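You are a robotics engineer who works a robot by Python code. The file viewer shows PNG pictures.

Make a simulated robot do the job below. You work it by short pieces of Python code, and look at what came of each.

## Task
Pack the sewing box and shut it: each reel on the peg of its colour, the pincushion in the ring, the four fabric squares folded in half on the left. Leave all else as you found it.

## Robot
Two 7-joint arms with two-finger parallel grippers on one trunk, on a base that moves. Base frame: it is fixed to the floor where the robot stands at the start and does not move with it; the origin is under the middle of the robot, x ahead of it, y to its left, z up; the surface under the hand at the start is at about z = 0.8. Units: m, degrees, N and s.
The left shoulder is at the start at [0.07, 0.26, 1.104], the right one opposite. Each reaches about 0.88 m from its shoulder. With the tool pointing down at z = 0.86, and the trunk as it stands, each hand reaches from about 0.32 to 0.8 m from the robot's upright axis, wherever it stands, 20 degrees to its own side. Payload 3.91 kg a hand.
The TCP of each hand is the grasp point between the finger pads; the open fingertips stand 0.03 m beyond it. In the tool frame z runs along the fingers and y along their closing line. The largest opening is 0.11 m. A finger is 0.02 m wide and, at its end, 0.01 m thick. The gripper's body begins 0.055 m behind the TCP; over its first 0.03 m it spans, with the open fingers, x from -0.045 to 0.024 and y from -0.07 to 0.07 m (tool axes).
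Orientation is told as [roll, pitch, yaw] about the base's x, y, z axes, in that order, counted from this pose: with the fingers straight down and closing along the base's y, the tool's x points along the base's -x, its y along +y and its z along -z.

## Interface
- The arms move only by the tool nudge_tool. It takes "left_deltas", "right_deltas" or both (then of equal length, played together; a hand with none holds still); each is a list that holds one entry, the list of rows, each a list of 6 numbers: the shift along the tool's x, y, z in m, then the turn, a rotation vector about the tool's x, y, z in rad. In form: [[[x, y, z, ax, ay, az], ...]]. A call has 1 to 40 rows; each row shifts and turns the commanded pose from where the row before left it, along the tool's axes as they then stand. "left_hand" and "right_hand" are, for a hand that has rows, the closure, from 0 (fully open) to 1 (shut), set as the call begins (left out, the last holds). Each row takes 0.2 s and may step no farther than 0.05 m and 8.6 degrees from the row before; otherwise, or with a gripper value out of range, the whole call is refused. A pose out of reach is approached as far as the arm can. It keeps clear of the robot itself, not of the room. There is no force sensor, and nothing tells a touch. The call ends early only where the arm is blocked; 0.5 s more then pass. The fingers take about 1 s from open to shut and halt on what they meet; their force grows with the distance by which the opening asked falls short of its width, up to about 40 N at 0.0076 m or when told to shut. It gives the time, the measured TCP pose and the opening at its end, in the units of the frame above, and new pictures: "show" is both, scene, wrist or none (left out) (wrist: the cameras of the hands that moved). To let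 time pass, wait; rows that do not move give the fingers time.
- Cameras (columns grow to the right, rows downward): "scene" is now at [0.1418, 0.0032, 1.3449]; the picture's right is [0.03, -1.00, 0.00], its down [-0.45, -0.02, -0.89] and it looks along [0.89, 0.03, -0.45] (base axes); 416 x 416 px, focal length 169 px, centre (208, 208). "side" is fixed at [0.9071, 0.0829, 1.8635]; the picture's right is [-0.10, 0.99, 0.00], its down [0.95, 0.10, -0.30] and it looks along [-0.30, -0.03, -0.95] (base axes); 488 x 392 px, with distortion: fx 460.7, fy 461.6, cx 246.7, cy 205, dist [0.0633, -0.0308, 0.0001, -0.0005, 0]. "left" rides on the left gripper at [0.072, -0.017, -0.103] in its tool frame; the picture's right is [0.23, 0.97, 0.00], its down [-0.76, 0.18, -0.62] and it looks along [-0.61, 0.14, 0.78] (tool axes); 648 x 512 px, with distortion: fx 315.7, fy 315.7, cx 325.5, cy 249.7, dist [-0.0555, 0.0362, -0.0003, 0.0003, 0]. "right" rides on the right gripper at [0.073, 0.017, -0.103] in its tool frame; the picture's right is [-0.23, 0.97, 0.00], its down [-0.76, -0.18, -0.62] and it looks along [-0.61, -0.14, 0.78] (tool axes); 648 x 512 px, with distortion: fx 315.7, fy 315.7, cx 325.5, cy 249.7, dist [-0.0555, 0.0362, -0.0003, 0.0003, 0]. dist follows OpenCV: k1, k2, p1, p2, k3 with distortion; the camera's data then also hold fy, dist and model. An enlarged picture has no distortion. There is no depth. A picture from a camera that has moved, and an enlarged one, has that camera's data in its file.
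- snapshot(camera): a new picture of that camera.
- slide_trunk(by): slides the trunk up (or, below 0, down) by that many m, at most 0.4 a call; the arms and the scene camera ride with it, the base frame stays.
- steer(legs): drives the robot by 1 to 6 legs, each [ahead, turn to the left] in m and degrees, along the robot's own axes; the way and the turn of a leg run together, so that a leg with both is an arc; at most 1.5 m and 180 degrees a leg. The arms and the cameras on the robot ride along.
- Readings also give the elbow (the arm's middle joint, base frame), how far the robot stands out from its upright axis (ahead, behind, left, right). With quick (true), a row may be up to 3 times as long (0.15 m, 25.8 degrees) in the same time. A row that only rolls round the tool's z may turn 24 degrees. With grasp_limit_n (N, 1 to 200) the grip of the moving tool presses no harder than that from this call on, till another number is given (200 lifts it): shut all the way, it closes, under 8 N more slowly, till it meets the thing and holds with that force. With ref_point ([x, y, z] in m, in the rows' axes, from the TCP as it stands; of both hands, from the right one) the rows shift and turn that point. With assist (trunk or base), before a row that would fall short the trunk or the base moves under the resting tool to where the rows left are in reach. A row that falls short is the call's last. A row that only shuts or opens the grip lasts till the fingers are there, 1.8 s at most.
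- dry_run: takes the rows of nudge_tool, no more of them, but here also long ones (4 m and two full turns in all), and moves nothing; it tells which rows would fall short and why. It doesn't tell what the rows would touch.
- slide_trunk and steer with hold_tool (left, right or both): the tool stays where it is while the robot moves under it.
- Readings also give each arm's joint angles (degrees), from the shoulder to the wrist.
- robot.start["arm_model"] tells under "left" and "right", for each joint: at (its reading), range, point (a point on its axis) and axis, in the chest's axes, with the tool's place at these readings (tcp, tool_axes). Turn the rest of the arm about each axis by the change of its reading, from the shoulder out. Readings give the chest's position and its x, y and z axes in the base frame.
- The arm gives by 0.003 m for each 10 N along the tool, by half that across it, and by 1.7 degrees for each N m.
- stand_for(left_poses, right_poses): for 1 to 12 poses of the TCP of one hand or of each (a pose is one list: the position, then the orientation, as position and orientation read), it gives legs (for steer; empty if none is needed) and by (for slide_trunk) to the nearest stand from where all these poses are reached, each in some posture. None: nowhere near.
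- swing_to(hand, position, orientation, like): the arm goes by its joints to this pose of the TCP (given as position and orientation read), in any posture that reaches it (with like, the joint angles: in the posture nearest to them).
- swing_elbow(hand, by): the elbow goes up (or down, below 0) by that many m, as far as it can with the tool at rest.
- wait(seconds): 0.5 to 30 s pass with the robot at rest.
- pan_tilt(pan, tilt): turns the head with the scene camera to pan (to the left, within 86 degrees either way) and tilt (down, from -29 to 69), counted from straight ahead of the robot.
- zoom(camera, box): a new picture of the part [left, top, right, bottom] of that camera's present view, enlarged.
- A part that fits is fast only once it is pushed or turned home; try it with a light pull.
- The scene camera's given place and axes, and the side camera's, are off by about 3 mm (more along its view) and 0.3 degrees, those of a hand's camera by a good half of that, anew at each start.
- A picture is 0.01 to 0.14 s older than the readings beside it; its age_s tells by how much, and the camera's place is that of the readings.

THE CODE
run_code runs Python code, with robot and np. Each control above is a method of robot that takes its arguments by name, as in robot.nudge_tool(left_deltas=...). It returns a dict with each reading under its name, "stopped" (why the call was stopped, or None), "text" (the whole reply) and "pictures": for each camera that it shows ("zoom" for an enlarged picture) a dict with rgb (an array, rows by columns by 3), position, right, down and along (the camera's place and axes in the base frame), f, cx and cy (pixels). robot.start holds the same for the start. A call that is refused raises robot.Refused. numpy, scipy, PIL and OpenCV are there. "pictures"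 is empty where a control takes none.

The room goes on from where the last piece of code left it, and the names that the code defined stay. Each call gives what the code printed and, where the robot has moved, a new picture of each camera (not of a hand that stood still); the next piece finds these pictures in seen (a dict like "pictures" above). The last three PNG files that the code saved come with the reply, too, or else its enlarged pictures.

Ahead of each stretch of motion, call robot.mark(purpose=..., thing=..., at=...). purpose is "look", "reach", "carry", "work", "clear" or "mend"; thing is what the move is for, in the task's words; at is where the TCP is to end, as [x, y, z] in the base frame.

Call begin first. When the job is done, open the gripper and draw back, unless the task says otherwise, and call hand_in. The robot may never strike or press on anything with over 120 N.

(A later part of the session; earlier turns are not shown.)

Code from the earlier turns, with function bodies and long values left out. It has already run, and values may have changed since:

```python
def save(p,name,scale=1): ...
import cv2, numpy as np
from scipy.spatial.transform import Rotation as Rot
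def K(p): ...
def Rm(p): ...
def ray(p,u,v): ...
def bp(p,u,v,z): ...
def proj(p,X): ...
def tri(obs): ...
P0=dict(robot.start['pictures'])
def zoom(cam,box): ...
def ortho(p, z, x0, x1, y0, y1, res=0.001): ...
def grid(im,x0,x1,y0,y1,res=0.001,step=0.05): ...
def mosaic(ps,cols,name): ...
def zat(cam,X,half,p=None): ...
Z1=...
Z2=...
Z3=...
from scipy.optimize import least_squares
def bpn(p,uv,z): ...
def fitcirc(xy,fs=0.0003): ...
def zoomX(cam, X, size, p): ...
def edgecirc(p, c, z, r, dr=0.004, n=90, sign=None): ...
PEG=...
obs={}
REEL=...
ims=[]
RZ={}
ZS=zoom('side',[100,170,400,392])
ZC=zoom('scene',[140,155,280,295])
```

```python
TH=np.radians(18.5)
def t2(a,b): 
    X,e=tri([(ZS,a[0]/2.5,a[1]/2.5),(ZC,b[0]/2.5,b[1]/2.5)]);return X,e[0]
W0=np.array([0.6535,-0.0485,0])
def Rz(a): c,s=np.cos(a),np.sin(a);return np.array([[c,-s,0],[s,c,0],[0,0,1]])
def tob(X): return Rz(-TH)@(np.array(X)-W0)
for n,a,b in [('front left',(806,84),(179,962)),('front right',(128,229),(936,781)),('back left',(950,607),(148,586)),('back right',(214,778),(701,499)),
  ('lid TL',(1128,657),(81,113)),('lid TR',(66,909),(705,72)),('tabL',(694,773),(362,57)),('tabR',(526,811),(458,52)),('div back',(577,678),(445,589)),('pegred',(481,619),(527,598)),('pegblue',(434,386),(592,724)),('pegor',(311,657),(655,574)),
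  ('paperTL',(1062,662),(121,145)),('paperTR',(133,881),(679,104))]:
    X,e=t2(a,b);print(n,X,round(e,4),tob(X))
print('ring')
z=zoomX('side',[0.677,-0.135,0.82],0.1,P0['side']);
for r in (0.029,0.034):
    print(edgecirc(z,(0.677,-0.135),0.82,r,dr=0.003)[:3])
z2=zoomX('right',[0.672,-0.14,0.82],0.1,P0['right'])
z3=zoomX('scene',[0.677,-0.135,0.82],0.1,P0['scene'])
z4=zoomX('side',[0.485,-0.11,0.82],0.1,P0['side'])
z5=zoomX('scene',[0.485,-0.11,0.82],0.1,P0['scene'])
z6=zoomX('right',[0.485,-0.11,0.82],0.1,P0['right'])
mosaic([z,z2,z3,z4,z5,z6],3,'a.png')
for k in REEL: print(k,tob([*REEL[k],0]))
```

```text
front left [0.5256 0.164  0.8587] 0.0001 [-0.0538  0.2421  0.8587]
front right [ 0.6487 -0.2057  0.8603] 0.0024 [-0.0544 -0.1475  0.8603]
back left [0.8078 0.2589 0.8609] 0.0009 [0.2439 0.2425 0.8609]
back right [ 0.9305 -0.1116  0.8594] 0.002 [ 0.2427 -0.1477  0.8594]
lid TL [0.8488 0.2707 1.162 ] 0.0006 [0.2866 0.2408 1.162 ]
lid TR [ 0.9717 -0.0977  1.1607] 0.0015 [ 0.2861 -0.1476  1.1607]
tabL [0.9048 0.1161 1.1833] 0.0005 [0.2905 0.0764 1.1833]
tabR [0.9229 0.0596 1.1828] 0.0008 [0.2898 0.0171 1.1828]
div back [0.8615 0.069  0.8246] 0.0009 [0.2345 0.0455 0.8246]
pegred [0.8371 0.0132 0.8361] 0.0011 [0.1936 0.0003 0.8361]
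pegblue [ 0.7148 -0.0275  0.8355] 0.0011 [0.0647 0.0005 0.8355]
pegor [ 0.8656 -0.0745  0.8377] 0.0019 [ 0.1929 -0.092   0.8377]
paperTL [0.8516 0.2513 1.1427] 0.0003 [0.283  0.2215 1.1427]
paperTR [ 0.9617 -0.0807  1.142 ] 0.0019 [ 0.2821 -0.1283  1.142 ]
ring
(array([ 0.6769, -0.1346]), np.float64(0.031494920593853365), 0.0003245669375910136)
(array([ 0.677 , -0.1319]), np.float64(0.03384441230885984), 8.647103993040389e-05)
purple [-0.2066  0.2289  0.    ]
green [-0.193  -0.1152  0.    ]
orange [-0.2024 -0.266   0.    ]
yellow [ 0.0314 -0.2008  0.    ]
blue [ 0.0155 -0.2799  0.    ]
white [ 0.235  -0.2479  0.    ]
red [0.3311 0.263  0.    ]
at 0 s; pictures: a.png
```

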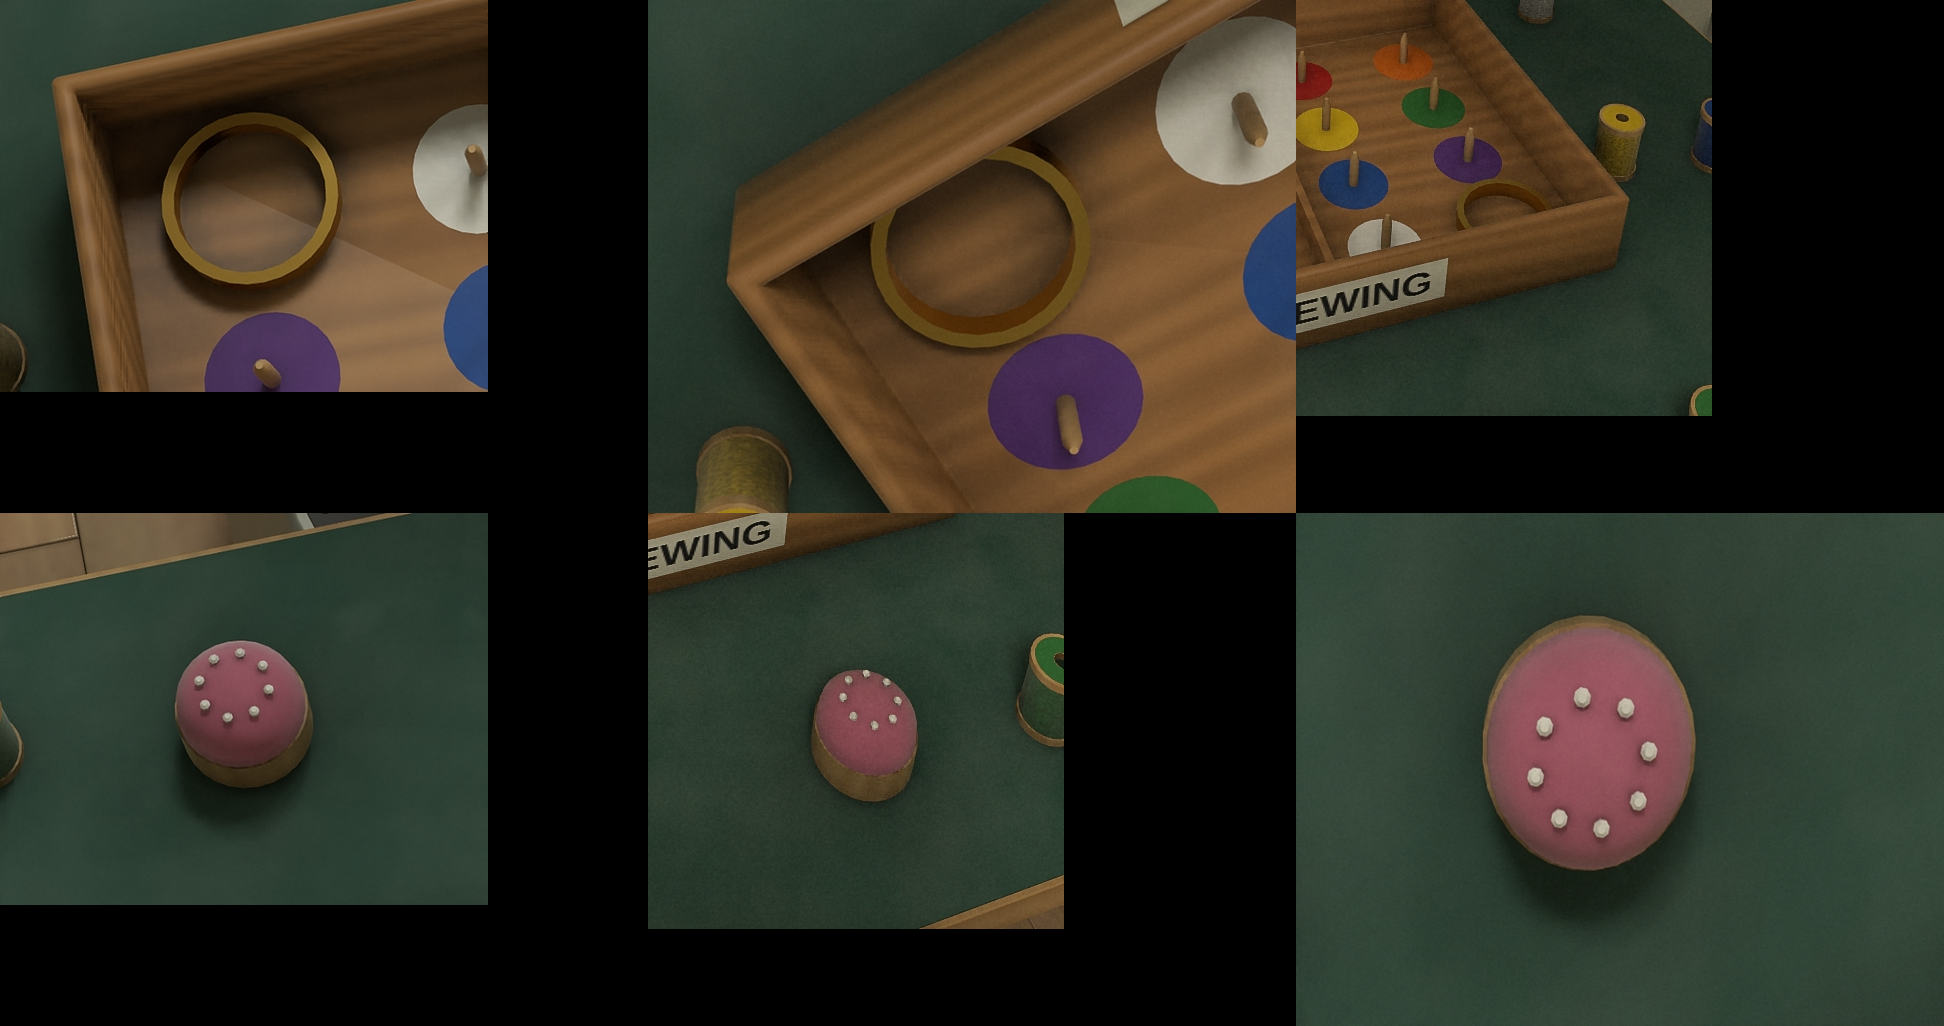

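```python
za=zoom('scene',[210,0,410,200]);zb=zoom('scene',[0,40,180,220]);zc=zoom('side',[330,0,488,170]);zd=zoom('side',[50,0,210,128])
def tool_ortho(p,T,R,xoff=0.0):
    ys=np.arange(0.15,-0.15,-0.0005);zs=np.arange(-0.32,0.05,0.0005)
    Zz,Yy=np.meshgrid(zs,ys,indexing='ij')
    X=np.stack([np.full_like(Zz,xoff),Yy,Zz],-1).reshape(-1,3)@R.T+T
    uv=proj(p,X).reshape(*Zz.shape,2).astype(np.float32)
    im=cv2.remap(p['rgb'],uv[...,0],uv[...,1],cv2.INTER_CUBIC)
    im=np.clip(im.astype(float)*1.6,0,255).astype(np.uint8)
    for z in np.arange(-0.3,0.05,0.02):
        r=int(round((z+0.32)/0.0005));im[r,::5]=255;cv2.putText(im,'%.2f'%z,(0,r),0,0.4,(255,255,0),1)
    for y in np.arange(-0.14,0.15,0.02):
        c=int(round((0.15-y)/0.0005));im[::5,c]=255;cv2.putText(im,'%d'%round(y*100),(c,10),0,0.4,(255,255,0),1)
    return im
R0=np.diag([-1.,1,-1])
def Rof(o): return Rot.from_euler('xyz',o,degrees=True).as_matrix()@R0
s=robot.start
mosaic([tool_ortho(za,np.array(s['right_position']),Rof(s['right_orientation']),0.01),tool_ortho(zb,np.array(s['left_position']),Rof(s['left_orientation']),0.01)],2,'a.png')
br=lambda p:np.clip(p['rgb'].astype(float)*1.6,0,255).astype(np.uint8)
mosaic([br(za),br(zb),br(zc),br(zd)],2,'b.png')
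for z in (0.2,0.3,0.4): print(z,bp(Z3[0],183,200,z),bp(Z3[0],312,208,z),bp(Z3[0],110,225,z),bp(Z3[0],380,225,z))
for z in (0.85,0.9,0.95,1.0): print(z,bp(Z3[0],165,25,z),bp(Z3[0],395,42,z))
```

```text
0.2 [-0.0769 -0.1154  0.2   ] [-0.0842  0.1217  0.2   ] [-0.0122 -0.2418  0.2   ] [-0.0618  0.2478  0.2   ]
0.3 [-0.0177 -0.1035  0.3   ] [-0.0246  0.1194  0.3   ] [ 0.0431 -0.2223  0.3   ] [-0.0035  0.2379  0.3   ]
0.4 [ 0.0414 -0.0916  0.4   ] [0.035  0.1171 0.4   ] [ 0.0983 -0.2028  0.4   ] [0.0547 0.228  0.4   ]
0.85 [ 0.0757 -0.0865  0.85  ] [0.0723 0.1866 0.85  ]
0.9 [ 0.1167 -0.0782  0.9   ] [0.1135 0.1815 0.9   ]
0.95 [ 0.1577 -0.0698  0.95  ] [0.1547 0.1764 0.95  ]
1.0 [ 0.1987 -0.0615  1.    ] [0.1959 0.1713 1.    ]
at 0 s; pictures: a.png, b.png
```

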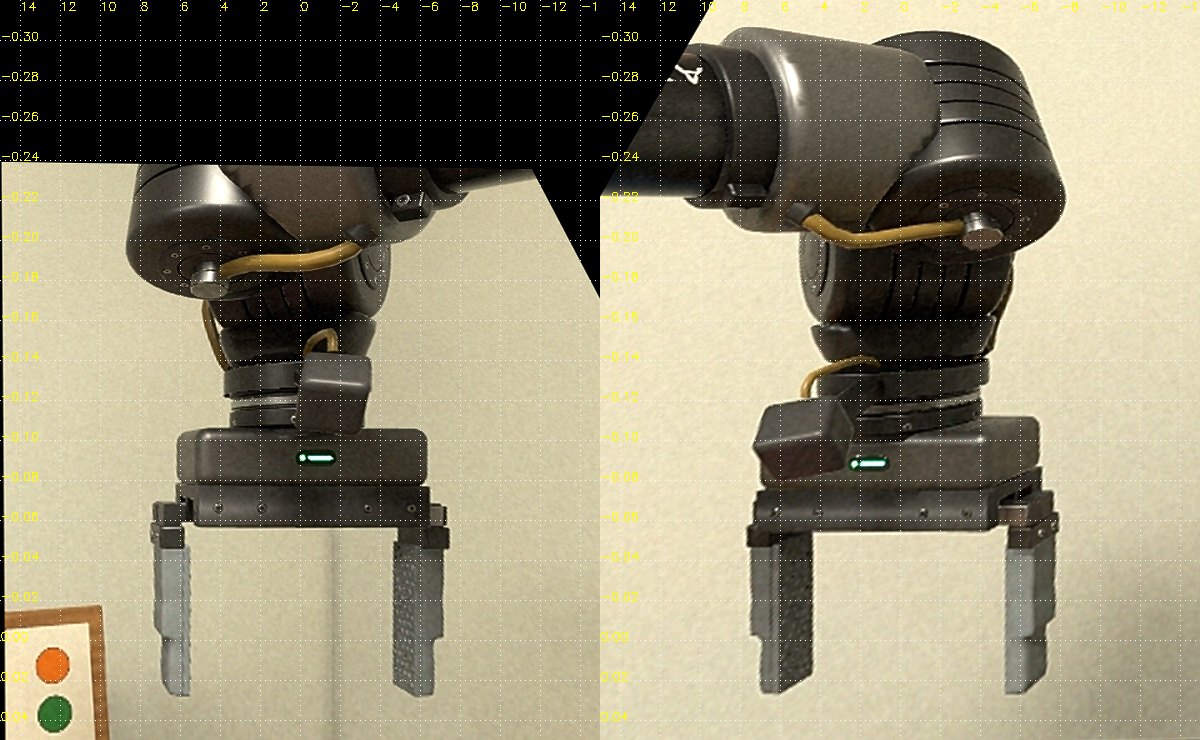

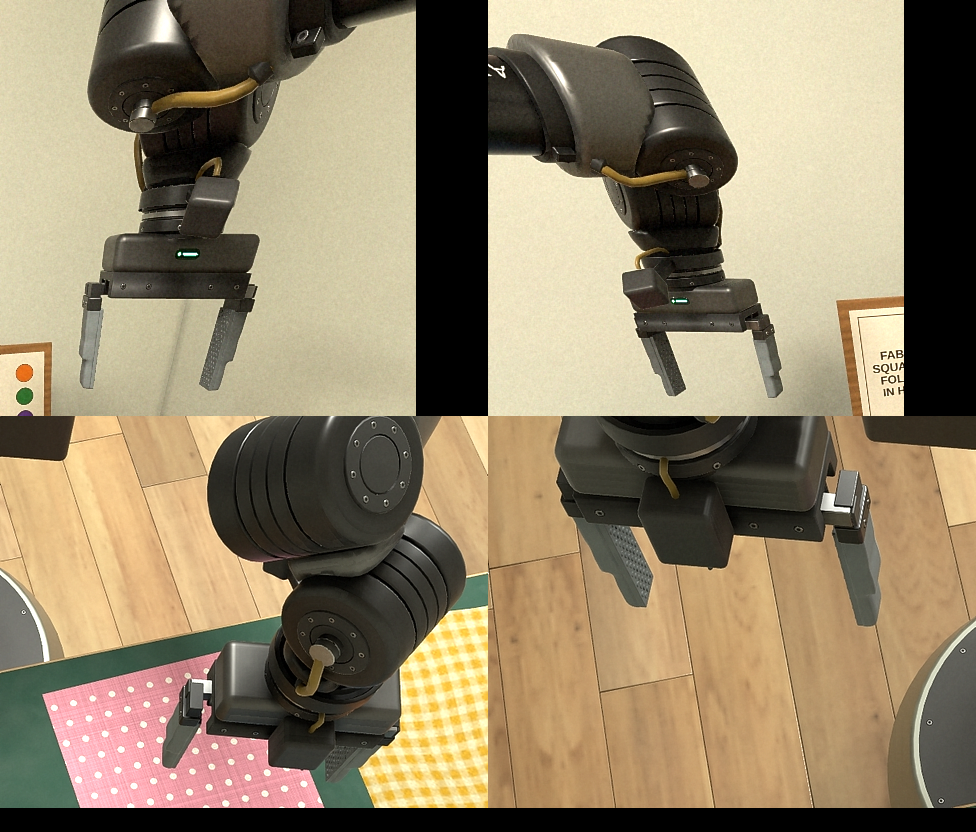

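```python
AM=robot.start['arm_model']
def rv(v): return Rot.from_rotvec(v).as_matrix()
def rod(a,t):
    x,y,z=a;Kx=np.array([[0,-z,y],[z,0,-x],[-y,x,0]]);return np.eye(3)+np.sin(t)*Kx+(1-np.cos(t))*Kx@Kx
MM={h:dict(at=np.array(AM[h]['at']),ax=np.array([np.array(a)/np.linalg.norm(a) for a in AM[h]['axis']]),pt=np.array(AM[h]['point']),rng=np.array(AM[h]['range']),tcp=np.array(AM[h]['tcp']),R=Rot.from_matrix(np.array(AM[h]['tool_axes']).T).as_matrix()) for h in AM}
def fk(h,q):
    m=MM[h];R=np.eye(3);t=np.zeros(3);pts=[];axs=[]
    for i in range(7):
        pts.append(R@m['pt'][i]+t);axs.append(R@m['ax'][i])
        Ri=rod(m['ax'][i],np.radians(q[i]-m['at'][i]));t=t+R@(m['pt'][i]-Ri@m['pt'][i]);R=R@Ri
    return R@m['tcp']+t,R@m['R'],np.array(pts),np.array(axs)
def ik(h,p,R,q0,iters=80):
    m=MM[h];q=np.array(q0,float);lo,hi=m['rng'].T
    for it in range(iters):
        P,Rq,pts,axs=fk(h,q)
        e=np.r_[p-P,0.25*Rot.from_matrix(R@Rq.T).as_rotvec()]
        if np.linalg.norm(e)<2e-4: break
        J=np.vstack([np.cross(axs,P-pts).T,0.25*axs.T])
        for _ in range(3):
            dq=J.T@np.linalg.solve(J@J.T+1e-4*np.eye(6),e)
            bl=((q<=lo+1e-6)&(dq<0))|((q>=hi-1e-6)&(dq>0))
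            if not bl.any(): break
            J[:,bl]=0
        dq=np.degrees(dq);dq*=min(1,15/np.abs(dq).max()) if np.abs(dq).max()>0 else 1
        q=np.clip(q+dq,lo,hi)
    return q,np.linalg.norm(e)
def B2W(a,b,z): return W0+Rz(TH)@np.array([a,b,z])
def RB(yaw=0,tilt=0,roll=0):
    # box-frame yaw; tilt>0: fingers point ahead (hand leans back to the tool's +x side)
    return Rz(TH+np.radians(yaw))@rv([0,-np.radians(tilt),0])@rv([np.radians(roll),0,0])@R0
def toChest(stand,p,R,zc=1.104):
    # stand: a,b,heading in the box frame
    o=B2W(stand[0],stand[1],zc);Rc=Rz(TH+np.radians(stand[2]));return Rc.T@(p-o),Rc.T@R
rng=np.random.default_rng(0)
def sols(h,stand,p,R,zc=1.104,n=12):
    pc,Rc=toChest(stand,p,R,zc);out=[]
    for k in range(n):
        q0=MM[h]['at']+rng.normal(0,1,7)*np.array([40,30,40,20,40,30,30]) if k else MM[h]['at']
        q,e=ik(h,pc,Rc,np.clip(q0,*MM[h]['rng'].T))
        if e<1e-3: out.append(q)
    return out
def marg(h,q): return float(np.min(np.minimum(q-MM[h]['rng'][:,0],MM[h]['rng'][:,1]-q)))
def best(h,stand,p,R,zc=1.104):
    S=sols(h,stand,p,R,zc)
    if not S: return None
    q=max(S,key=lambda q:marg(h,q));return np.round(q),round(marg(h,q)),np.round(fk(h,q)[2][3]+[0,0,zc],2)
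for h in ('left','right'):
    P,R,pts,axs=fk(h,np.zeros(7));print(h,P,'\n',R,'\n',pts,'\n',axs)
st=(-0.462,0.205,-18.5)
for n,h,a,b,y,t in [('white','right',.235,-.248,-15,15),('orange','right',-.202,-.266,-15,10),('green','right',-.193,-.115,-15,10),('pin','right',-.18,0,0,0),('ring','right',0,-.092,0,0),('opeg','right',.193,-.092,0,10),('wpeg','right',0,0,0,15),('ppeg','left',.064,-.092,0,10),('red','left',.331,.263,-70,35),('rpeg','left',.193,0,0,35)]:
    print(n,best(h,st,B2W(a,b,.845),RB(y,t)))
r=robot.dry_run(right_deltas=[[[0,0,0.4,0,0,0]]]);print(r['text'])
```

```text
left [ 0.0698  0.2603 -0.8779] 
 [[-1.     -0.     -0.    ]
 [-0.      1.      0.0002]
 [ 0.      0.0002 -1.    ]] 
 [[ 0.0698  0.1877  0.0001]
 [ 0.0698  0.2601  0.0001]
 [ 0.0698  0.2601 -0.1134]
 [ 0.1009  0.2601 -0.3783]
 [ 0.0699  0.2601 -0.6103]
 [ 0.0699  0.2602 -0.6879]
 [ 0.0699  0.2602 -0.7429]] 
 [[ 0.     -1.     -0.0001]
 [ 1.     -0.      0.0001]
 [-0.0001 -0.0001  1.    ]
 [-0.0001 -1.     -0.0002]
 [ 1.      0.      0.    ]
 [-0.     -1.     -0.0002]
 [ 0.     -0.0002  1.    ]]
right [ 0.0701 -0.2603 -0.8779] 
 [[-1.     -0.0002  0.0002]
 [-0.0002  1.      0.0001]
 [-0.0002  0.0001 -1.    ]] 
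 [[ 0.0698 -0.1879  0.0001]
 [ 0.0698 -0.2602  0.0001]
 [ 0.0698 -0.2603 -0.1134]
 [ 0.101  -0.2602 -0.3783]
 [ 0.07   -0.2603 -0.6103]
 [ 0.0701 -0.2603 -0.6879]
 [ 0.0701 -0.2602 -0.7429]] 
 [[ 0.     -1.     -0.0001]
 [-1.     -0.     -0.0003]
 [ 0.0002  0.0001 -1.    ]
 [ 0.0001 -1.     -0.0001]
 [-1.     -0.0001 -0.0002]
 [ 0.0002 -1.     -0.0001]
 [ 0.0002  0.0001 -1.    ]]
white None
orange (array([ 121.,   57., -134.,  137.,  -63.,  -10.,  159.]), 7, array([ 0.27, -0.57,  1.2 ]))
green None
pin None
ring (array([ 109.,   14., -121.,   98.,  -62.,   14.,  154.]), 18, array([ 0.43, -0.33,  1.21]))
opeg (array([  98.,   -9., -130.,   34.,  -60.,   33.,  125.]), 14, array([ 0.44, -0.17,  1.13]))
wpeg (array([ 96.,  11., -99., 107., -78., -11., 168.]), 4, array([ 0.45, -0.3 ,  1.14]))
ppeg None
red (array([  93.,   35., -108.,   57.,  -43.,   25.,   73.]), 39, array([0.4 , 0.45, 1.11]))
rpeg (array([ 88.,  -8., -93.,  53., -80., -34., 168.]), 4, array([0.44, 0.18, 1.09]))
right hand would fall short: row 1 (row 1: joint 5, 7 at its end (1 is at the shoulder); short by 0.189 m and 0.0 degrees; another posture of the arm reaches the last pose; with assist the robot looks for a place from which the rows are in reach)
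at 0 s; pictures: scene, side
```

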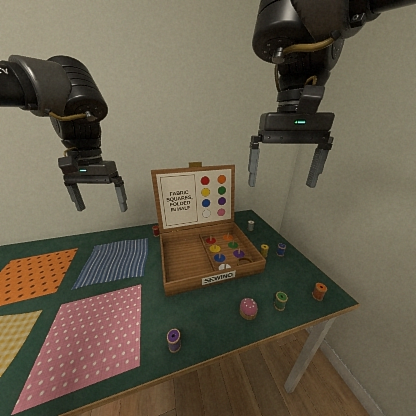

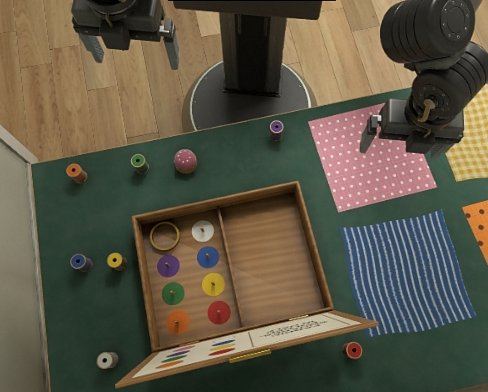

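```python
def RF(yaw=0,tilt=0,roll=0):
    return RB(yaw,tilt,roll)@np.diag([-1.,-1,1])
def ikn(h,p,R,q0,iters=60):
    # IK that also keeps away from the joint limits
    m=MM[h];lo,hi=m['rng'].T;mid=(lo+hi)/2;half=(hi-lo)/2
    q,e=ik(h,p,R,q0)
    if e>1e-3: return q,e
    cost=lambda q:np.sum(((q-mid)/half)**8)
    step=12
    for it in range(iters):
        P,Rq,pts,axs=fk(h,q);J=np.vstack([np.cross(axs,P-pts).T,0.25*axs.T])
        n=np.linalg.svd(J)[2][-1];g=8*((q-mid)/half)**7/half
        q2,e2=ik(h,p,R,np.clip(q-step*n*np.sign(n@g),lo,hi),10)
        if e2<1e-3 and cost(q2)<cost(q): q,e=q2,e2
        else:
            step/=2
            if step<1: break
    return q,e
QN={'left':np.array([90,30,-100,80,-50,10,0.]),'right':np.array([90,30,-100,80,-50,10,0.])}
def best(h,stand,p,R,zc=1.104,j7=(0,120,-120)):
    pc,Rc=toChest(stand,p,R,zc);S=[]
    for j in j7:
        q0=QN[h].copy();q0[6]=j
        q,e=ikn(h,pc,Rc,q0)
        if e<1e-3:S.append(q)
    if not S: return None
    q=max(S,key=lambda q:marg(h,q));return np.round(q),round(marg(h,q)),np.round(fk(h,q)[2][3]+[0,0,zc],2)
for st,zc in [((-0.462,0.205,-18.5),1.104),((-0.462,0.205,-18.5),1.2),((-0.462,0.205,0),1.15)]:
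  print(st,zc)
  for n,h,a,b,y,t in [('white','right',.235,-.248,-15,25),('orange','right',-.202,-.266,-15,25),('green','right',-.193,-.115,-15,20),('pin','right',-.18,0,0,0),('ring','right',0,-.092,0,0),('opeg','right',.193,-.092,0,25),('wpeg','right',0,0,0,25),('ppeg','left',.064,-.092,-30,20),('red','left',.331,.263,-70,35),('rpeg','left',.193,0,-20,35)]:
    print(' ',n,best(h,st,B2W(a,b,.845),RF(y,t),zc))
```

```text
(-0.462, 0.205, -18.5) 1.104
  white (array([  92.,    0., -129.,   22.,  -51.,   24.,  -55.]), 18, array([ 0.45, -0.24,  1.1 ]))
  orange None
  green None
  pin (array([ 112.,    8., -116.,  138.,  -59.,   -1.,   17.]), 6, array([ 0.43, -0.28,  1.23]))
  ring (array([ 108.,   15., -119.,   98.,  -63.,   14.,  -27.]), 21, array([ 0.43, -0.33,  1.2 ]))
  opeg (array([  94.,    7., -104.,   61.,  -60.,   -5.,  -54.]), 24, array([ 0.45, -0.28,  1.12]))
  wpeg (array([ 106.,    8., -115.,  116.,  -61.,  -20.,   -3.]), 23, array([ 0.44, -0.29,  1.2 ]))
  ppeg (array([  99.,  -18., -109.,   61.,  -67.,   -1.,  -20.]), 5, array([0.42, 0.12, 1.15]))
  red (array([  89.,   35.,  -99.,   55.,  -50.,   21., -113.]), 34, array([0.4 , 0.45, 1.1 ]))
  rpeg (array([  94.,   -0., -106.,   70.,  -63.,  -23.,  -22.]), 21, array([0.45, 0.23, 1.12]))
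(-0.462, 0.205, -18.5) 1.2
  white None
  orange (array([  75.,   68., -102.,  136.,  -60.,  -43.,  -37.]), 8, array([ 0.23, -0.6 ,  1.15]))
  green (array([ 100.,   13., -143.,  144.,  -57.,  -50.,   27.]), 0, array([ 0.44, -0.32,  1.24]))
  pin (array([  95.,    7., -121.,  131.,  -63.,  -15.,   11.]), 13, array([ 0.45, -0.28,  1.22]))
  ring (array([  95.,   14., -118.,   91.,  -63.,    4.,  -32.]), 21, array([ 0.44, -0.33,  1.22]))
  opeg (array([ 79.,   6., -93.,  52., -57., -16., -68.]), 27, array([ 0.44, -0.27,  1.13]))
  wpeg (array([  90.,    9., -114.,  109.,  -62.,  -32.,  -13.]), 22, array([ 0.45, -0.29,  1.19]))
  ppeg (array([ 81., -18., -99.,  50., -68., -19., -35.]), 5, array([0.42, 0.12, 1.14]))
  red (array([  79.,   31.,  -99.,   46.,  -43.,   22., -118.]), 41, array([0.4 , 0.43, 1.13]))
  rpeg (array([ 56.,   1., -52.,  64., -53., -68., -81.]), 24, array([0.4 , 0.24, 1.01]))
(-0.462, 0.205, 0) 1.15
  white (array([ 87.,  42., -99.,  64., -59., -12., -55.]), 25, array([ 0.37, -0.49,  1.13]))
  orange None
  green None
  pin None
  ring (array([ 104.,   41., -121.,  116.,  -66.,    0.,  -18.]), 18, array([ 0.37, -0.49,  1.21]))
  opeg (array([  91.,   37., -105.,   87.,  -59.,  -18.,  -42.]), 25, array([ 0.39, -0.46,  1.15]))
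  wpeg (array([ 103.,   25., -125.,  132.,  -66.,  -34.,   13.]), 12, array([ 0.42, -0.4 ,  1.21]))
  ppeg None
  red None
  rpeg None
at 0 s; pictures: none, as the robot has not moved
```

```python
st0=(*tob([0,0,0])[:2],-18.5);print(st0)
def show(st,zc,L):
    print(st,zc)
    for n,h,a,b,y,t,*z in L:
        print(' ',n,y,t,best(h,st,B2W(a,b,z[0] if z else .845),RF(y,t),zc,j7=(0,)))
for zc in (1.104,1.16):
  show(st0,zc,[('purple','left',-.207,.229,y,t) for y,t in [(-20,0),(-40,10),(0,10),(-40,20)]]+[('purple up','left',-.207,.229,-30,10,.95),('orange','right',-.202,-.266,-20,25),('orange up','right',-.202,-.266,-20,25,.95)])
for st,zc in [((-0.47,0.21,-18.5),1.16),((-0.48,0.22,-14),1.16)]:
  show(st,zc,[('white','right',.235,-.248,-15,25),('white up','right',.235,-.248,-15,25,.93),('green','right',-.193,-.115,-15,0),('green up','right',-.193,-.115,-15,0,.92),('gpeg','right',.128,-.092,0,0),('gpeg up','right',.128,-.092,0,0,.92),('pin','right',-.18,0,0,0),('pin up','right',-.18,0,0,0,.92),('ppeg','left',.064,-.092,-20,10),('ppeg','left',.064,-.092,-20,20),('ppeg up','left',.064,-.092,-20,10,.93),('red','left',.331,.263,-70,35),('rpeg','left',.193,0,-20,35)])
```

```text
(np.float64(-0.6043402328416042), np.float64(0.25335229023822836), -18.5)
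(np.float64(-0.6043402328416042), np.float64(0.25335229023822836), -18.5) 1.104
  purple -20 0 (array([ 110.,   11., -116.,  128.,  -61.,    3.,   22.]), 16, array([0.43, 0.31, 1.22]))
  purple -40 10 (array([ 111.,   10., -117.,  135.,  -61.,  -10.,    8.]), 9, array([0.43, 0.3 , 1.23]))
  purple 0 10 (array([ 114.,    4., -119.,  133.,  -62.,   -6.,   52.]), 11, array([0.42, 0.26, 1.24]))
  purple -40 20 (array([ 113.,    7., -121.,  142.,  -60.,  -25.,   17.]), 2, array([0.42, 0.28, 1.24]))
  purple up -30 10 (array([ 128.,   13., -111.,  136.,  -59.,    8.,   20.]), 8, array([0.37, 0.32, 1.33]))
  orange -20 25 (array([ 102.,   55., -111.,  114.,  -64.,  -20.,  -32.]), 20, array([ 0.31, -0.55,  1.14]))
  orange up -20 25 (array([ 123.,   52., -119.,  116.,  -68.,   -6.,  -27.]), 16, array([ 0.29, -0.54,  1.23]))
(np.float64(-0.6043402328416042), np.float64(0.25335229023822836), -18.5) 1.16
  purple -20 0 (array([ 102.,   10., -118.,  125.,  -62.,   -5.,   19.]), 19, array([0.44, 0.3 , 1.22]))
  purple -40 10 (array([ 102.,   10., -120.,  132.,  -62.,  -18.,    5.]), 12, array([0.44, 0.3 , 1.22]))
  purple 0 10 (array([ 105.,    3., -122.,  129.,  -64.,  -14.,   50.]), 15, array([0.44, 0.25, 1.24]))
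  purple -40 20 (array([ 102.,    6., -124.,  137.,  -63.,  -33.,   14.]), 7, array([0.44, 0.28, 1.23]))
  purple up -30 10 (array([ 120.,   10., -115.,  137.,  -59.,   -2.,   20.]), 7, array([0.4 , 0.3 , 1.34]))
  orange -20 25 (array([  90.,   55., -105.,  111.,  -61.,  -26.,  -38.]), 23, array([ 0.31, -0.55,  1.15]))
  orange up -20 25 (array([ 112.,   54., -115.,  116.,  -66.,  -14.,  -29.]), 18, array([ 0.3 , -0.55,  1.24]))
(-0.47, 0.21, -18.5) 1.16
  white -15 25 None
  white up -15 25 (array([  95.,   -2., -141.,   21.,  -45.,   34.,  -46.]), 6, array([ 0.45, -0.23,  1.17]))
  green -15 0 (array([ 102.,   30., -122.,  136.,  -64.,  -10.,    7.]), 8, array([ 0.41, -0.43,  1.22]))
  green up -15 0 (array([ 116.,   31., -120.,  141.,  -63.,    2.,   11.]), 3, array([ 0.38, -0.43,  1.29]))
  gpeg 0 0 (array([  94.,   -6., -127.,   41.,  -67.,   30.,  -57.]), 17, array([ 0.44, -0.2 ,  1.17]))
  gpeg up 0 0 (array([ 103.,   -5., -129.,   48.,  -67.,   37.,  -53.]), 17, array([ 0.44, -0.2 ,  1.23]))
  pin 0 0 (array([ 102.,    8., -119.,  133.,  -61.,   -9.,   12.]), 11, array([ 0.44, -0.28,  1.23]))
  pin up 0 0 (array([ 114.,   10., -114.,  138.,  -59.,    3.,   15.]), 6, array([ 0.42, -0.3 ,  1.3 ]))
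  ppeg -20 10 None
  ppeg -20 20 (array([  88.,  -22., -106.,   47.,  -71.,   -9.,  -21.]), 1, array([0.41, 0.09, 1.14]))
  ppeg up -20 10 None
  red -70 35 (array([  84.,   31., -100.,   46.,  -46.,   24., -117.]), 38, array([0.41, 0.43, 1.12]))
  rpeg -20 35 (array([ 82.,   0., -93.,  61., -62., -35., -38.]), 22, array([0.44, 0.23, 1.1 ]))
(-0.48, 0.22, -14) 1.16
  white -15 25 (array([  87.,    4., -138.,   20.,  -40.,   29.,  -47.]), 9, array([ 0.45, -0.27,  1.12]))
  white up -15 25 (array([  95.,    6., -128.,   23.,  -53.,   25.,  -57.]), 19, array([ 0.45, -0.28,  1.18]))
  green -15 0 (array([ 102.,   37., -123.,  138.,  -65.,  -11.,    7.]), 6, array([ 0.39, -0.47,  1.21]))
  green up -15 0 (array([ 117.,   37., -123.,  143.,  -64.,    1.,   11.]), 1, array([ 0.36, -0.47,  1.29]))
  gpeg 0 0 (array([  95.,    2., -124.,   47.,  -67.,   26.,  -55.]), 17, array([ 0.45, -0.25,  1.17]))
  gpeg up 0 0 (array([ 104.,    3., -128.,   53.,  -67.,   33.,  -52.]), 17, array([ 0.44, -0.25,  1.23]))
  pin 0 0 (array([ 102.,   14., -120.,  136.,  -62.,  -10.,   13.]), 8, array([ 0.44, -0.32,  1.22]))
  pin up 0 0 (array([ 115.,   15., -116.,  140.,  -59.,    1.,   16.]), 4, array([ 0.41, -0.33,  1.31]))
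  ppeg -20 10 None
  ppeg -20 20 None
  ppeg up -20 10 None
  red -70 35 (array([  85.,   15., -114.,   27.,  -39.,   38., -113.]), 25, array([0.44, 0.33, 1.11]))
  rpeg -20 35 (array([ 65.,  -8., -56.,  50., -52., -61., -82.]), 15, array([0.41, 0.18, 1.02]))
at 0 s; pictures: none, as the robot has not moved
```

```python
zw=zoom('scene',[270,270,416,416]);save(zw,'a.png',2)
save(P0['right'],'b.png',1.5)
print(tob(bp(P0['scene'],359,303,0.8)),tob(bp(P0['scene'],252,209,0.8)),tob(bp(P0['scene'],0,246,0.8)))
for uv in [(330,362),(380,410)]: print(tob(bp(P0['scene'],*uv,0.0)))
for uv in [(95,14),(130,60),(160,105)]: print(tob(bp(P0['right'],*uv,0.0)))
print(tob(bp(P0['scene'],290,390,0.0)))
```

```text
[-0.2661 -0.3815  0.8   ] [ 0.4557 -0.3866  0.8   ] [0.4541 1.0083 0.8   ]
[-0.2009 -0.6692 -0.    ]
[-0.4295 -0.7411  0.    ]
[-0.6455 -0.6871  0.    ]
[-0.4966 -0.7018  0.    ]
[-0.3288 -0.7327  0.    ]
[-0.2332 -0.3407  0.    ]
at 0 s; pictures: a.png, b.png
```

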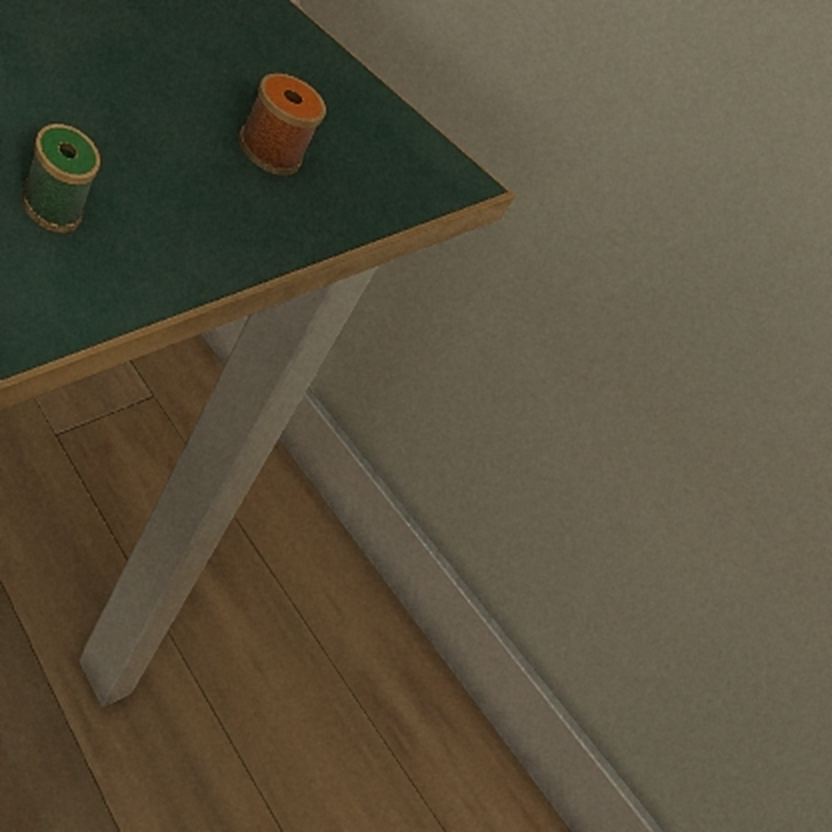

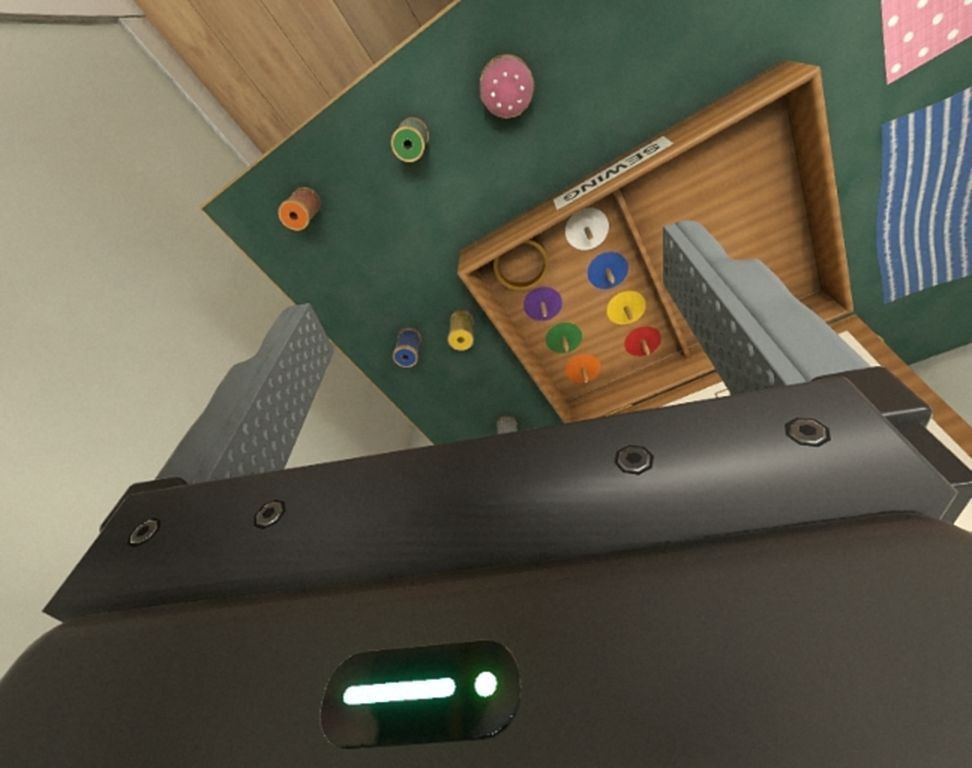

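```python
for zc in (1.104,1.15):
  show((-0.48,0.212,-18.5),zc,[('orange','right',-.202,-.266,y,25) for y in (0,30,50)]+[('orange up','right',-.202,-.266,30,25,.91),('opeg','right',.193,-.092,0,25),('opeg up','right',.193,-.092,0,25,.9),('gpeg','right',.128,-.092,0,15),('ppeg','left',.064,-.092,-60,15),('ppeg up','left',.064,-.092,-60,15,.91),('pin up','right',-.18,0,0,0,.9),('red','left',.331,.263,-70,35),('white','right',.235,-.248,-15,30)])

CMD={h:[np.array(robot.start[h+'_position']),Rof(robot.start[h+'_orientation'])] for h in ('left','right')}
LAST=robot.start
def meas(h,r=None):
    r=r or LAST;return np.array(r[h+'_position']),Rof(r[h+'_orientation'])
def slerp(A,B,t): return A@rv(Rot.from_matrix(A.T@B).as_rotvec()*t)
def lerp(A,B,t): return (A[0]+(B[0]-A[0])*t,slerp(A[1],B[1],t))
def ang(A,B): return np.degrees(np.linalg.norm(Rot.from_matrix(A.T@B).as_rotvec()))
def plan(wps,v=0.04,w=7.5,blend=0.04,acc=0.016,vend=0.008):
    """wps: {hand:[(p,R),...]} same count; v: m a row, one number or one for each leg. Gives the poses row by row."""
    hs=list(wps);W={h:[tuple(CMD[h])]+[(np.array(p,float),R) for p,R in wps[h]] for h in hs}
    n=len(W[hs[0]])-1;vs=np.broadcast_to(v,(n,)).astype(float);bl=np.broadcast_to(blend,(n,))
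    def dist(A,B): return max(max(np.linalg.norm(A[h][0]-B[h][0]),ang(A[h][1],B[h][1])*0.04/w) for h in hs)
    N=[{h:W[h][i] for h in hs} for i in range(n+1)]
    L=[max(dist(N[i],N[i+1]),1e-6) for i in range(n)]
    mix=lambda A,B,t:{h:lerp(A[h],B[h],t) for h in hs}
    D=[];V=[]
    for i in range(n):
        t0=min(bl[i-1]/L[i],0.5) if i>0 else 0;t1=1-min(bl[i]/L[i],0.5) if i<n-1 else 1
        for t in np.linspace(t0,t1,max(2,int(L[i]*(t1-t0)/0.002)),endpoint=False): D.append(mix(N[i],N[i+1],t));V.append(vs[i])
        if i<n-1:
            A=mix(N[i],N[i+1],t1);C=mix(N[i+1],N[i+2],min(bl[i]/L[i+1],0.5))
            for t in np.linspace(0,1,20,endpoint=False): D.append(mix(mix(A,N[i+1],t),mix(N[i+1],C,t),t));V.append(vs[i]*(1-t)+vs[i+1]*t)
    D.append(N[-1]);V.append(vs[-1]);V=np.array(V)
    ds=np.array([dist(D[i],D[i+1]) for i in range(len(D)-1)])
    V[0]=min(V[0],0.008);V[-1]=min(V[-1],vend)
    for i in range(len(ds)): V[i+1]=min(V[i+1],np.sqrt(V[i]**2+2*acc*ds[i]))
    for i in range(len(ds)-1,-1,-1): V[i]=min(V[i],np.sqrt(V[i+1]**2+2*acc*ds[i]))
    T=np.r_[0,np.cumsum(ds/((V[1:]+V[:-1])/2))];m=max(1,int(np.ceil(T[-1])))
    out={h:[] for h in hs}
    for t in np.linspace(0,T[-1],m+1)[1:]:
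        i=min(np.searchsorted(T,t,side='right')-1,len(ds)-1);f=min(1,(t-T[i])/max(T[i+1]-T[i],1e-12))
        P=mix(D[i],D[i+1],f)
        for h in hs: out[h].append(P[h])
    return out
def torows(start,poses):
    p,R=start;rows=[]
    for p2,R2 in poses:
        rows.append([float(x) for x in np.r_[R.T@(p2-p),Rot.from_matrix(R.T@R2).as_rotvec()]]);p,R=p2,R2
    return rows
def dry(pl):
    r=robot.dry_run(**{h+'_deltas':[torows(CMD[h],pl[h])] for h in pl});print('dry',{h:len(pl[h]) for h in pl},r['text']);return r
def report(r,hs=('left','right')):
    for h in hs:
        p,R=meas(h,r)
        print(h,'box',tob(p),'err mm',np.round((p-CMD[h][0])*1000,1),'deg %.2f'%ang(R,CMD[h][1]),'w',r[h+'_gripper_width'],'q',r[h+'_joint angles'],'elb',tob(r[h+'_elbow']).round(2))
    print('t',r['time_s'],'base',r['robot x, y, heading'],'chest z',r['chest position'][2],'stopped',r['stopped'])
def run(pl,grip={},check=True,**kw):
    global LAST
    a={h+'_deltas':[torows(CMD[h],pl[h])] for h in pl}
    if check:
        d=robot.dry_run(**a)
        if 'fall short' in d['text'] and 'no row' not in d['text'].lower(): print(d['text']);raise RuntimeError('dry run')
    for h,wd in grip.items(): a[h+'_hand']=float(np.clip(1-wd/0.11,0,1))
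    r=robot.nudge_tool(**a,**kw);LAST=r
    for h in pl: CMD[h]=[pl[h][-1][0].copy(),pl[h][-1][1].copy()]
    report(r,list(pl))
    if r['stopped']:
        print(r['text'])
        for h in pl: CMD[h]=list(meas(h))
        raise RuntimeError('stopped')
    return r
def grip(g,n=1,**kw): return run({h:[tuple(CMD[h])]*n for h in g},g,check=False,**kw)
RP={'purple':np.array([0.384,0.1030]),'green':np.array([0.5068,-0.2200]),'orange':np.array([0.546,-0.365]),'yellow':np.array([0.7474,-0.2295]),'blue':np.array([0.7573,-0.3095]),'white':np.array([0.9562,-0.2097]),'red':np.array([0.8847,0.307])}
def graspP(xy,R,tip=0.812,zc=0.835):
    # TCP so that the finger's middle line meets the reel's axis at height zc, and the tip's centre is at height tip
    t=R[:,2];C=np.array([xy[0],xy[1],zc]);s=(tip-zc)/t[2]
    return C+t*(s-0.03)
Rl=RF(-40,15);Rr=RF(-20,15)
gl=graspP(RP['purple'],Rl);gr=graspP(RP['green'],Rr)
for sgl in (1,-1):
  for h,R,g in (('left',Rl,gl),('right',Rr,gr)):
    p0,R_0=CMD[h];pe=g+[0,0,0.085]
    Rm_=Rz(np.radians(sgl*90))@R_0
    pl=plan({h:[((p0+pe)/2,Rm_),(pe,R)]});print(h,sgl);dry(pl)
```

```text
(-0.48, 0.212, -18.5) 1.104
  orange 0 25 (array([ 101.,   72., -108.,  139.,  -65.,  -21.,  -47.]), 5, array([ 0.21, -0.61,  1.12]))
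  orange 30 25 (array([ 92.,  77., -97., 131., -61.,  -5., -86.]), 13, array([ 0.18, -0.62,  1.1 ]))
  orange 50 25 (array([  93.,   76.,  -98.,  125.,  -62.,    6., -109.]), 19, array([ 0.19, -0.62,  1.11]))
  orange up 30 25 (array([ 112.,   77., -104.,  133.,  -67.,    5.,  -80.]), 11, array([ 0.18, -0.62,  1.14]))
  opeg 0 25 (array([  93.,    4., -103.,   52.,  -60.,   -3.,  -59.]), 24, array([ 0.45, -0.26,  1.12]))
  opeg up 0 25 (array([ 100.,    4., -107.,   54.,  -61.,    4.,  -55.]), 23, array([ 0.45, -0.26,  1.16]))
  gpeg 0 15 (array([  99.,    7., -113.,   67.,  -62.,    7.,  -46.]), 22, array([ 0.45, -0.28,  1.15]))
  ppeg -60 15 (array([  97.,  -17., -110.,   50.,  -63.,   12.,  -59.]), 6, array([0.42, 0.12, 1.14]))
  ppeg up -60 15 (array([ 106.,  -17., -113.,   53.,  -63.,   21.,  -55.]), 6, array([0.41, 0.12, 1.19]))
  pin up 0 0 (array([ 120.,   12., -112.,  136.,  -59.,    9.,   13.]), 8, array([ 0.4 , -0.31,  1.28]))
  red -70 35 (array([  90.,   30., -103.,   45.,  -49.,   27., -115.]), 35, array([0.41, 0.42, 1.1 ]))
  white -15 30 (array([  91.,    0., -129.,   21.,  -45.,   21.,  -53.]), 18, array([ 0.45, -0.24,  1.09]))
(-0.48, 0.212, -18.5) 1.15
  orange 0 25 (array([ 84.,  73., -99., 135., -60., -28., -54.]), 9, array([ 0.21, -0.61,  1.13]))
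  orange 30 25 (array([ 77.,  76., -89., 128., -57., -10., -92.]), 16, array([ 0.19, -0.62,  1.12]))
  orange 50 25 (array([  81.,   75.,  -93.,  122.,  -58.,    1., -113.]), 22, array([ 0.2 , -0.62,  1.13]))
  orange up 30 25 (array([ 98.,  77., -99., 132., -63.,  -2., -84.]), 12, array([ 0.18, -0.62,  1.16]))
  opeg 0 25 (array([ 86.,   4., -98.,  48., -59.,  -8., -65.]), 25, array([ 0.45, -0.26,  1.12]))
  opeg up 0 25 (array([  94.,    4., -103.,   52.,  -60.,   -2.,  -58.]), 24, array([ 0.45, -0.26,  1.17]))
  gpeg 0 15 (array([  93.,    7., -110.,   64.,  -62.,    2.,  -50.]), 22, array([ 0.45, -0.28,  1.16]))
  ppeg -60 15 (array([  91.,  -18., -108.,   46.,  -63.,    6.,  -64.]), 5, array([0.42, 0.12, 1.15]))
  ppeg up -60 15 (array([ 100.,  -17., -111.,   52.,  -63.,   15.,  -57.]), 6, array([0.42, 0.12, 1.2 ]))
  pin up 0 0 (array([ 112.,   10., -115.,  135.,  -60.,    2.,   13.]), 9, array([ 0.42, -0.3 ,  1.28]))
  red -70 35 (array([  85.,   28., -102.,   41.,  -46.,   27., -118.]), 38, array([0.42, 0.41, 1.11]))
  white -15 30 (array([  87.,   -2., -138.,   18.,  -37.,   25.,  -45.]), 9, array([ 0.45, -0.23,  1.1 ]))
left 1
dry {'left': 23} left hand would fall short: row 5, 6, 7, 8, 9, 10, 11, 12, 13, 14, 15, 16, 17, 18, 19, 20, 21, 22, 23 (row 5: joint 5, 7 at its end (1 is at the shoulder); short by 0.004 m and 2.0 degrees; another posture of the arm reaches the last pose; with assist the robot looks for a place from which the rows are in reach)
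right 1
dry {'right': 26} every row is in reach
left -1
dry {'left': 29} every row is in reach
right -1
dry {'right': 26} right hand would fall short: row 5, 6, 7, 8, 9, 10, 11, 12, 13, 14, 15, 16, 17, 18, 19, 20, 21, 22, 23, 24, 25, 26 (row 5: joint 5, 7 at its end (1 is at the shoulder); short by 0.013 m and 7.0 degrees; another posture of the arm reaches the last pose; with assist the robot looks for a place from which the rows are in reach)
at 0 s; pictures: scene, side
```

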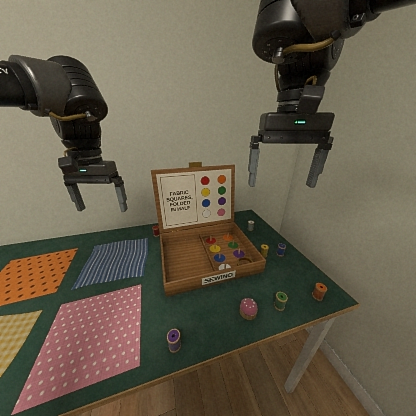

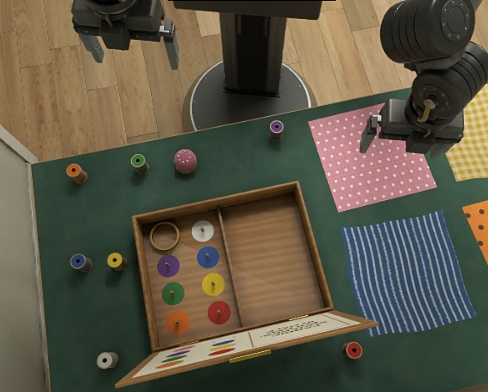

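```python
def run(pl,grip={},check=True,**kw):
    global LAST
    a={h+'_deltas':[torows(CMD[h],pl[h])] for h in pl}
    if check:
        d=robot.dry_run(**a)
        if 'fall short' in d['text']: print(d['text']);raise RuntimeError('dry run')
    for h,wd in grip.items(): a[h+'_hand']=float(np.clip(1-wd/0.11,0,1))
    r=robot.nudge_tool(**a,**kw);LAST=r
    for h in pl: CMD[h]=[pl[h][-1][0].copy(),pl[h][-1][1].copy()]
    report(r,list(pl))
    if r['stopped']:
        print(r['text'])
        for h in pl: CMD[h]=list(meas(h))
        raise RuntimeError('stopped')
    return r
def mark(purpose,thing,at): robot.mark(purpose=purpose,thing=thing,at=[float(x) for x in at])
wp={}
for h,R,g,a in (('left',Rl,gl,-100),('right',Rr,gr,89)):
    p0,R_0=CMD[h];pe=g-R[:,2]*0.02+[0,0,0.06]
    wp[h]=[((p0+pe)/2,Rz(np.radians(a))@R_0),(pe,R)]
pl=plan(wp,w=8.2)
mark('reach','purple reel and green reel',gr)
r=run(pl,{'left':0.06,'right':0.06})
```

```text
left box [-0.2123  0.233   0.9213] err mm [ 0.5 -0.4  1. ] deg 0.20 w 0.0598 q [127.8, 10.5, -117.4, 141.8, -53.5, -5.0, 13.9] elb [-0.15  0.42  1.32]
right box [-0.2002 -0.1136  0.9205] err mm [-0.3  0.   0.2] deg 0.36 w 0.0605 q [123.5, 28.7, -124.1, 123.1, -61.1, 0.4, 1.0] elb [-0.39 -0.26  1.28]
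t 6.0 base [-0.0008, 0.001, 0.0] chest z 1.1042 stopped None
at 6 s; pictures: scene, right, left, side
```

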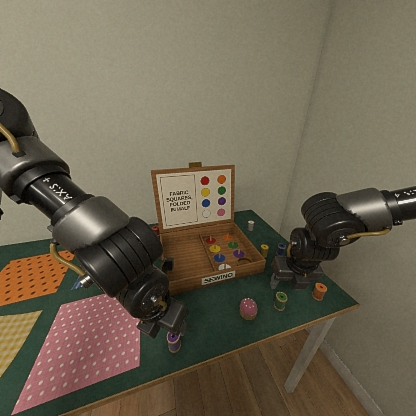

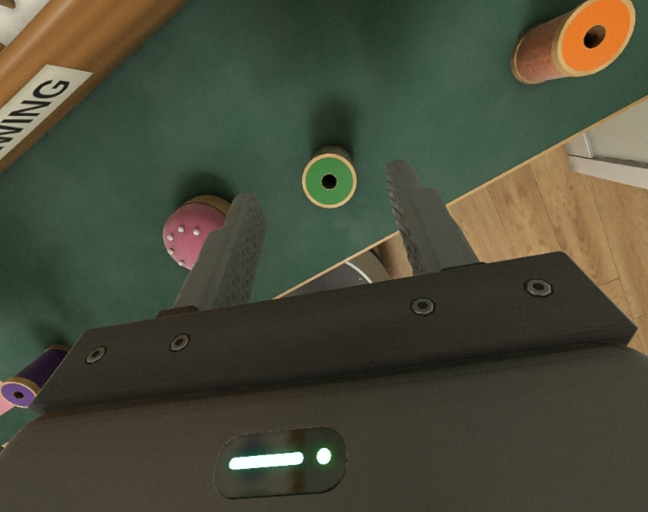

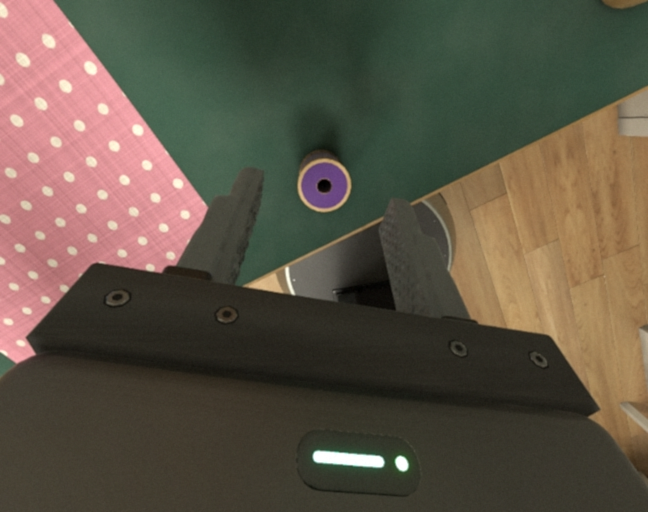

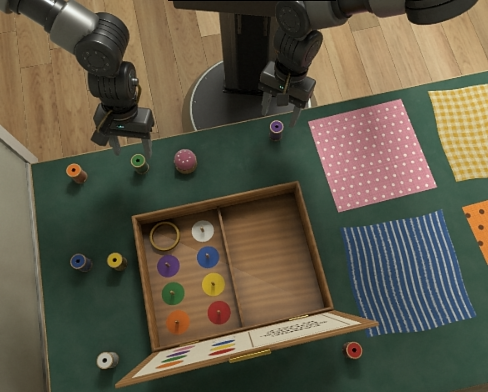

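```python
OBS=[]   # (name, cam, picture, u, v, radius-based range, tool pose)
def snap(cam): return robot.snapshot(camera=cam)['pictures'][cam]
def holefind(z,X,win=0.012):
    im=cv2.GaussianBlur(z['rgb'].astype(np.float32).max(2),(0,0),4)
    u,v=proj(z,X)[0];rad=win*z['f']/np.dot(np.array(X)-z['position'],z['along'])
    yy,xx=np.mgrid[:im.shape[0],:im.shape[1]];im[(xx-u)**2+(yy-v)**2>rad**2]=999
    m=im<im.min()+15;return bp(z,xx[m].mean(),yy[m].mean(),X[2])
def reeltop(cam,X,name,p=None,store=True):
    p=p or snap(cam);z=zoomX(cam,X,0.06,p);zz=X[2]
    c=holefind(z,X)
    c1,r1,e1,p1=edgecirc(z,c,zz,0.0047,dr=0.002)
    c2,r2,e2,p2=edgecirc(z,c1,zz,0.0138,dr=0.0015)
    c3,r3,e3,p3=edgecirc(z,c2,zz,r2*0.0165/0.014,dr=0.0008)
    im=z['rgb'].copy()
    for pts in (p1,p2,p3):
        for u,v in proj(z,np.c_[pts,np.full(len(pts),zz)]): cv2.circle(im,(int(round(u)),int(round(v))),1,(255,0,255),-1)
    print(name,cam,'hole',c1,round(r1,5),'label',c2,round(r2,5),round(e2,5),'rim',c3,round(r3,5),round(e3,5))
    if store: OBS.append((name,cam,{k:z[k] for k in z if k!='rgb'},np.r_[c2,zz],r2,meas(cam) if cam in CMD else None))
    return np.r_[c2,zz],r2,im,z
o=[reeltop('left',[*RP['purple'],0.845],'Rpurple'),reeltop('right',[*RP['green'],0.845],'Rgreen'),reeltop('side',[*RP['purple'],0.845],'Rpurple'),reeltop('side',[*RP['green'],0.845],'Rgreen'),reeltop('right',[*RP['orange'],0.845],'Rorange'),reeltop('side',[*RP['orange'],0.845],'Rorange')]
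mosaic([x[2] for x in o],3,'a.png')
for k in ['yellow','blue','white','red']: reeltop('side',[*RP[k],0.845],'R'+k)
```

```text
Rpurple left hole [0.3801 0.1013] 0.00464 label [0.3801 0.1013] 0.01448 4e-05 rim [0.3801 0.1013] 0.01652 4e-05
Rgreen right hole [ 0.505  -0.2194] 0.00473 label [ 0.5049 -0.2194] 0.01466 3e-05 rim [ 0.505  -0.2194] 0.01669 4e-05
Rpurple side hole [0.3849 0.1033] 0.00446 label [0.3849 0.1033] 0.01445 8e-05 rim [0.385  0.1032] 0.01646 7e-05
Rgreen side hole [ 0.5072 -0.2178] 0.00447 label [ 0.5072 -0.2179] 0.01442 7e-05 rim [ 0.5072 -0.2178] 0.01643 7e-05
Rorange right hole [ 0.545  -0.3665] 0.00474 label [ 0.545  -0.3665] 0.01461 3e-05 rim [ 0.5449 -0.3665] 0.0166 5e-05
Rorange side hole [ 0.5469 -0.363 ] 0.0046 label [ 0.5469 -0.363 ] 0.01442 8e-05 rim [ 0.5469 -0.3629] 0.01642 8e-05
Ryellow side hole [ 0.7476 -0.2281] 0.00465 label [ 0.7476 -0.2281] 0.01442 7e-05 rim [ 0.7476 -0.2281] 0.01644 9e-05
Rblue side hole [ 0.758  -0.3075] 0.00452 label [ 0.758  -0.3075] 0.01444 6e-05 rim [ 0.758  -0.3075] 0.01647 7e-05
Rwhite side hole [ 0.956  -0.2083] 0.00476 label [ 0.9561 -0.2083] 0.01448 6e-05 rim [ 0.956  -0.2083] 0.01649 7e-05
Rred side hole [0.8848 0.3068] 0.00455 label [0.8848 0.3068] 0.0145 6e-05 rim [0.8848 0.3068] 0.01653 7e-05
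at 6 s; pictures: a.png
```

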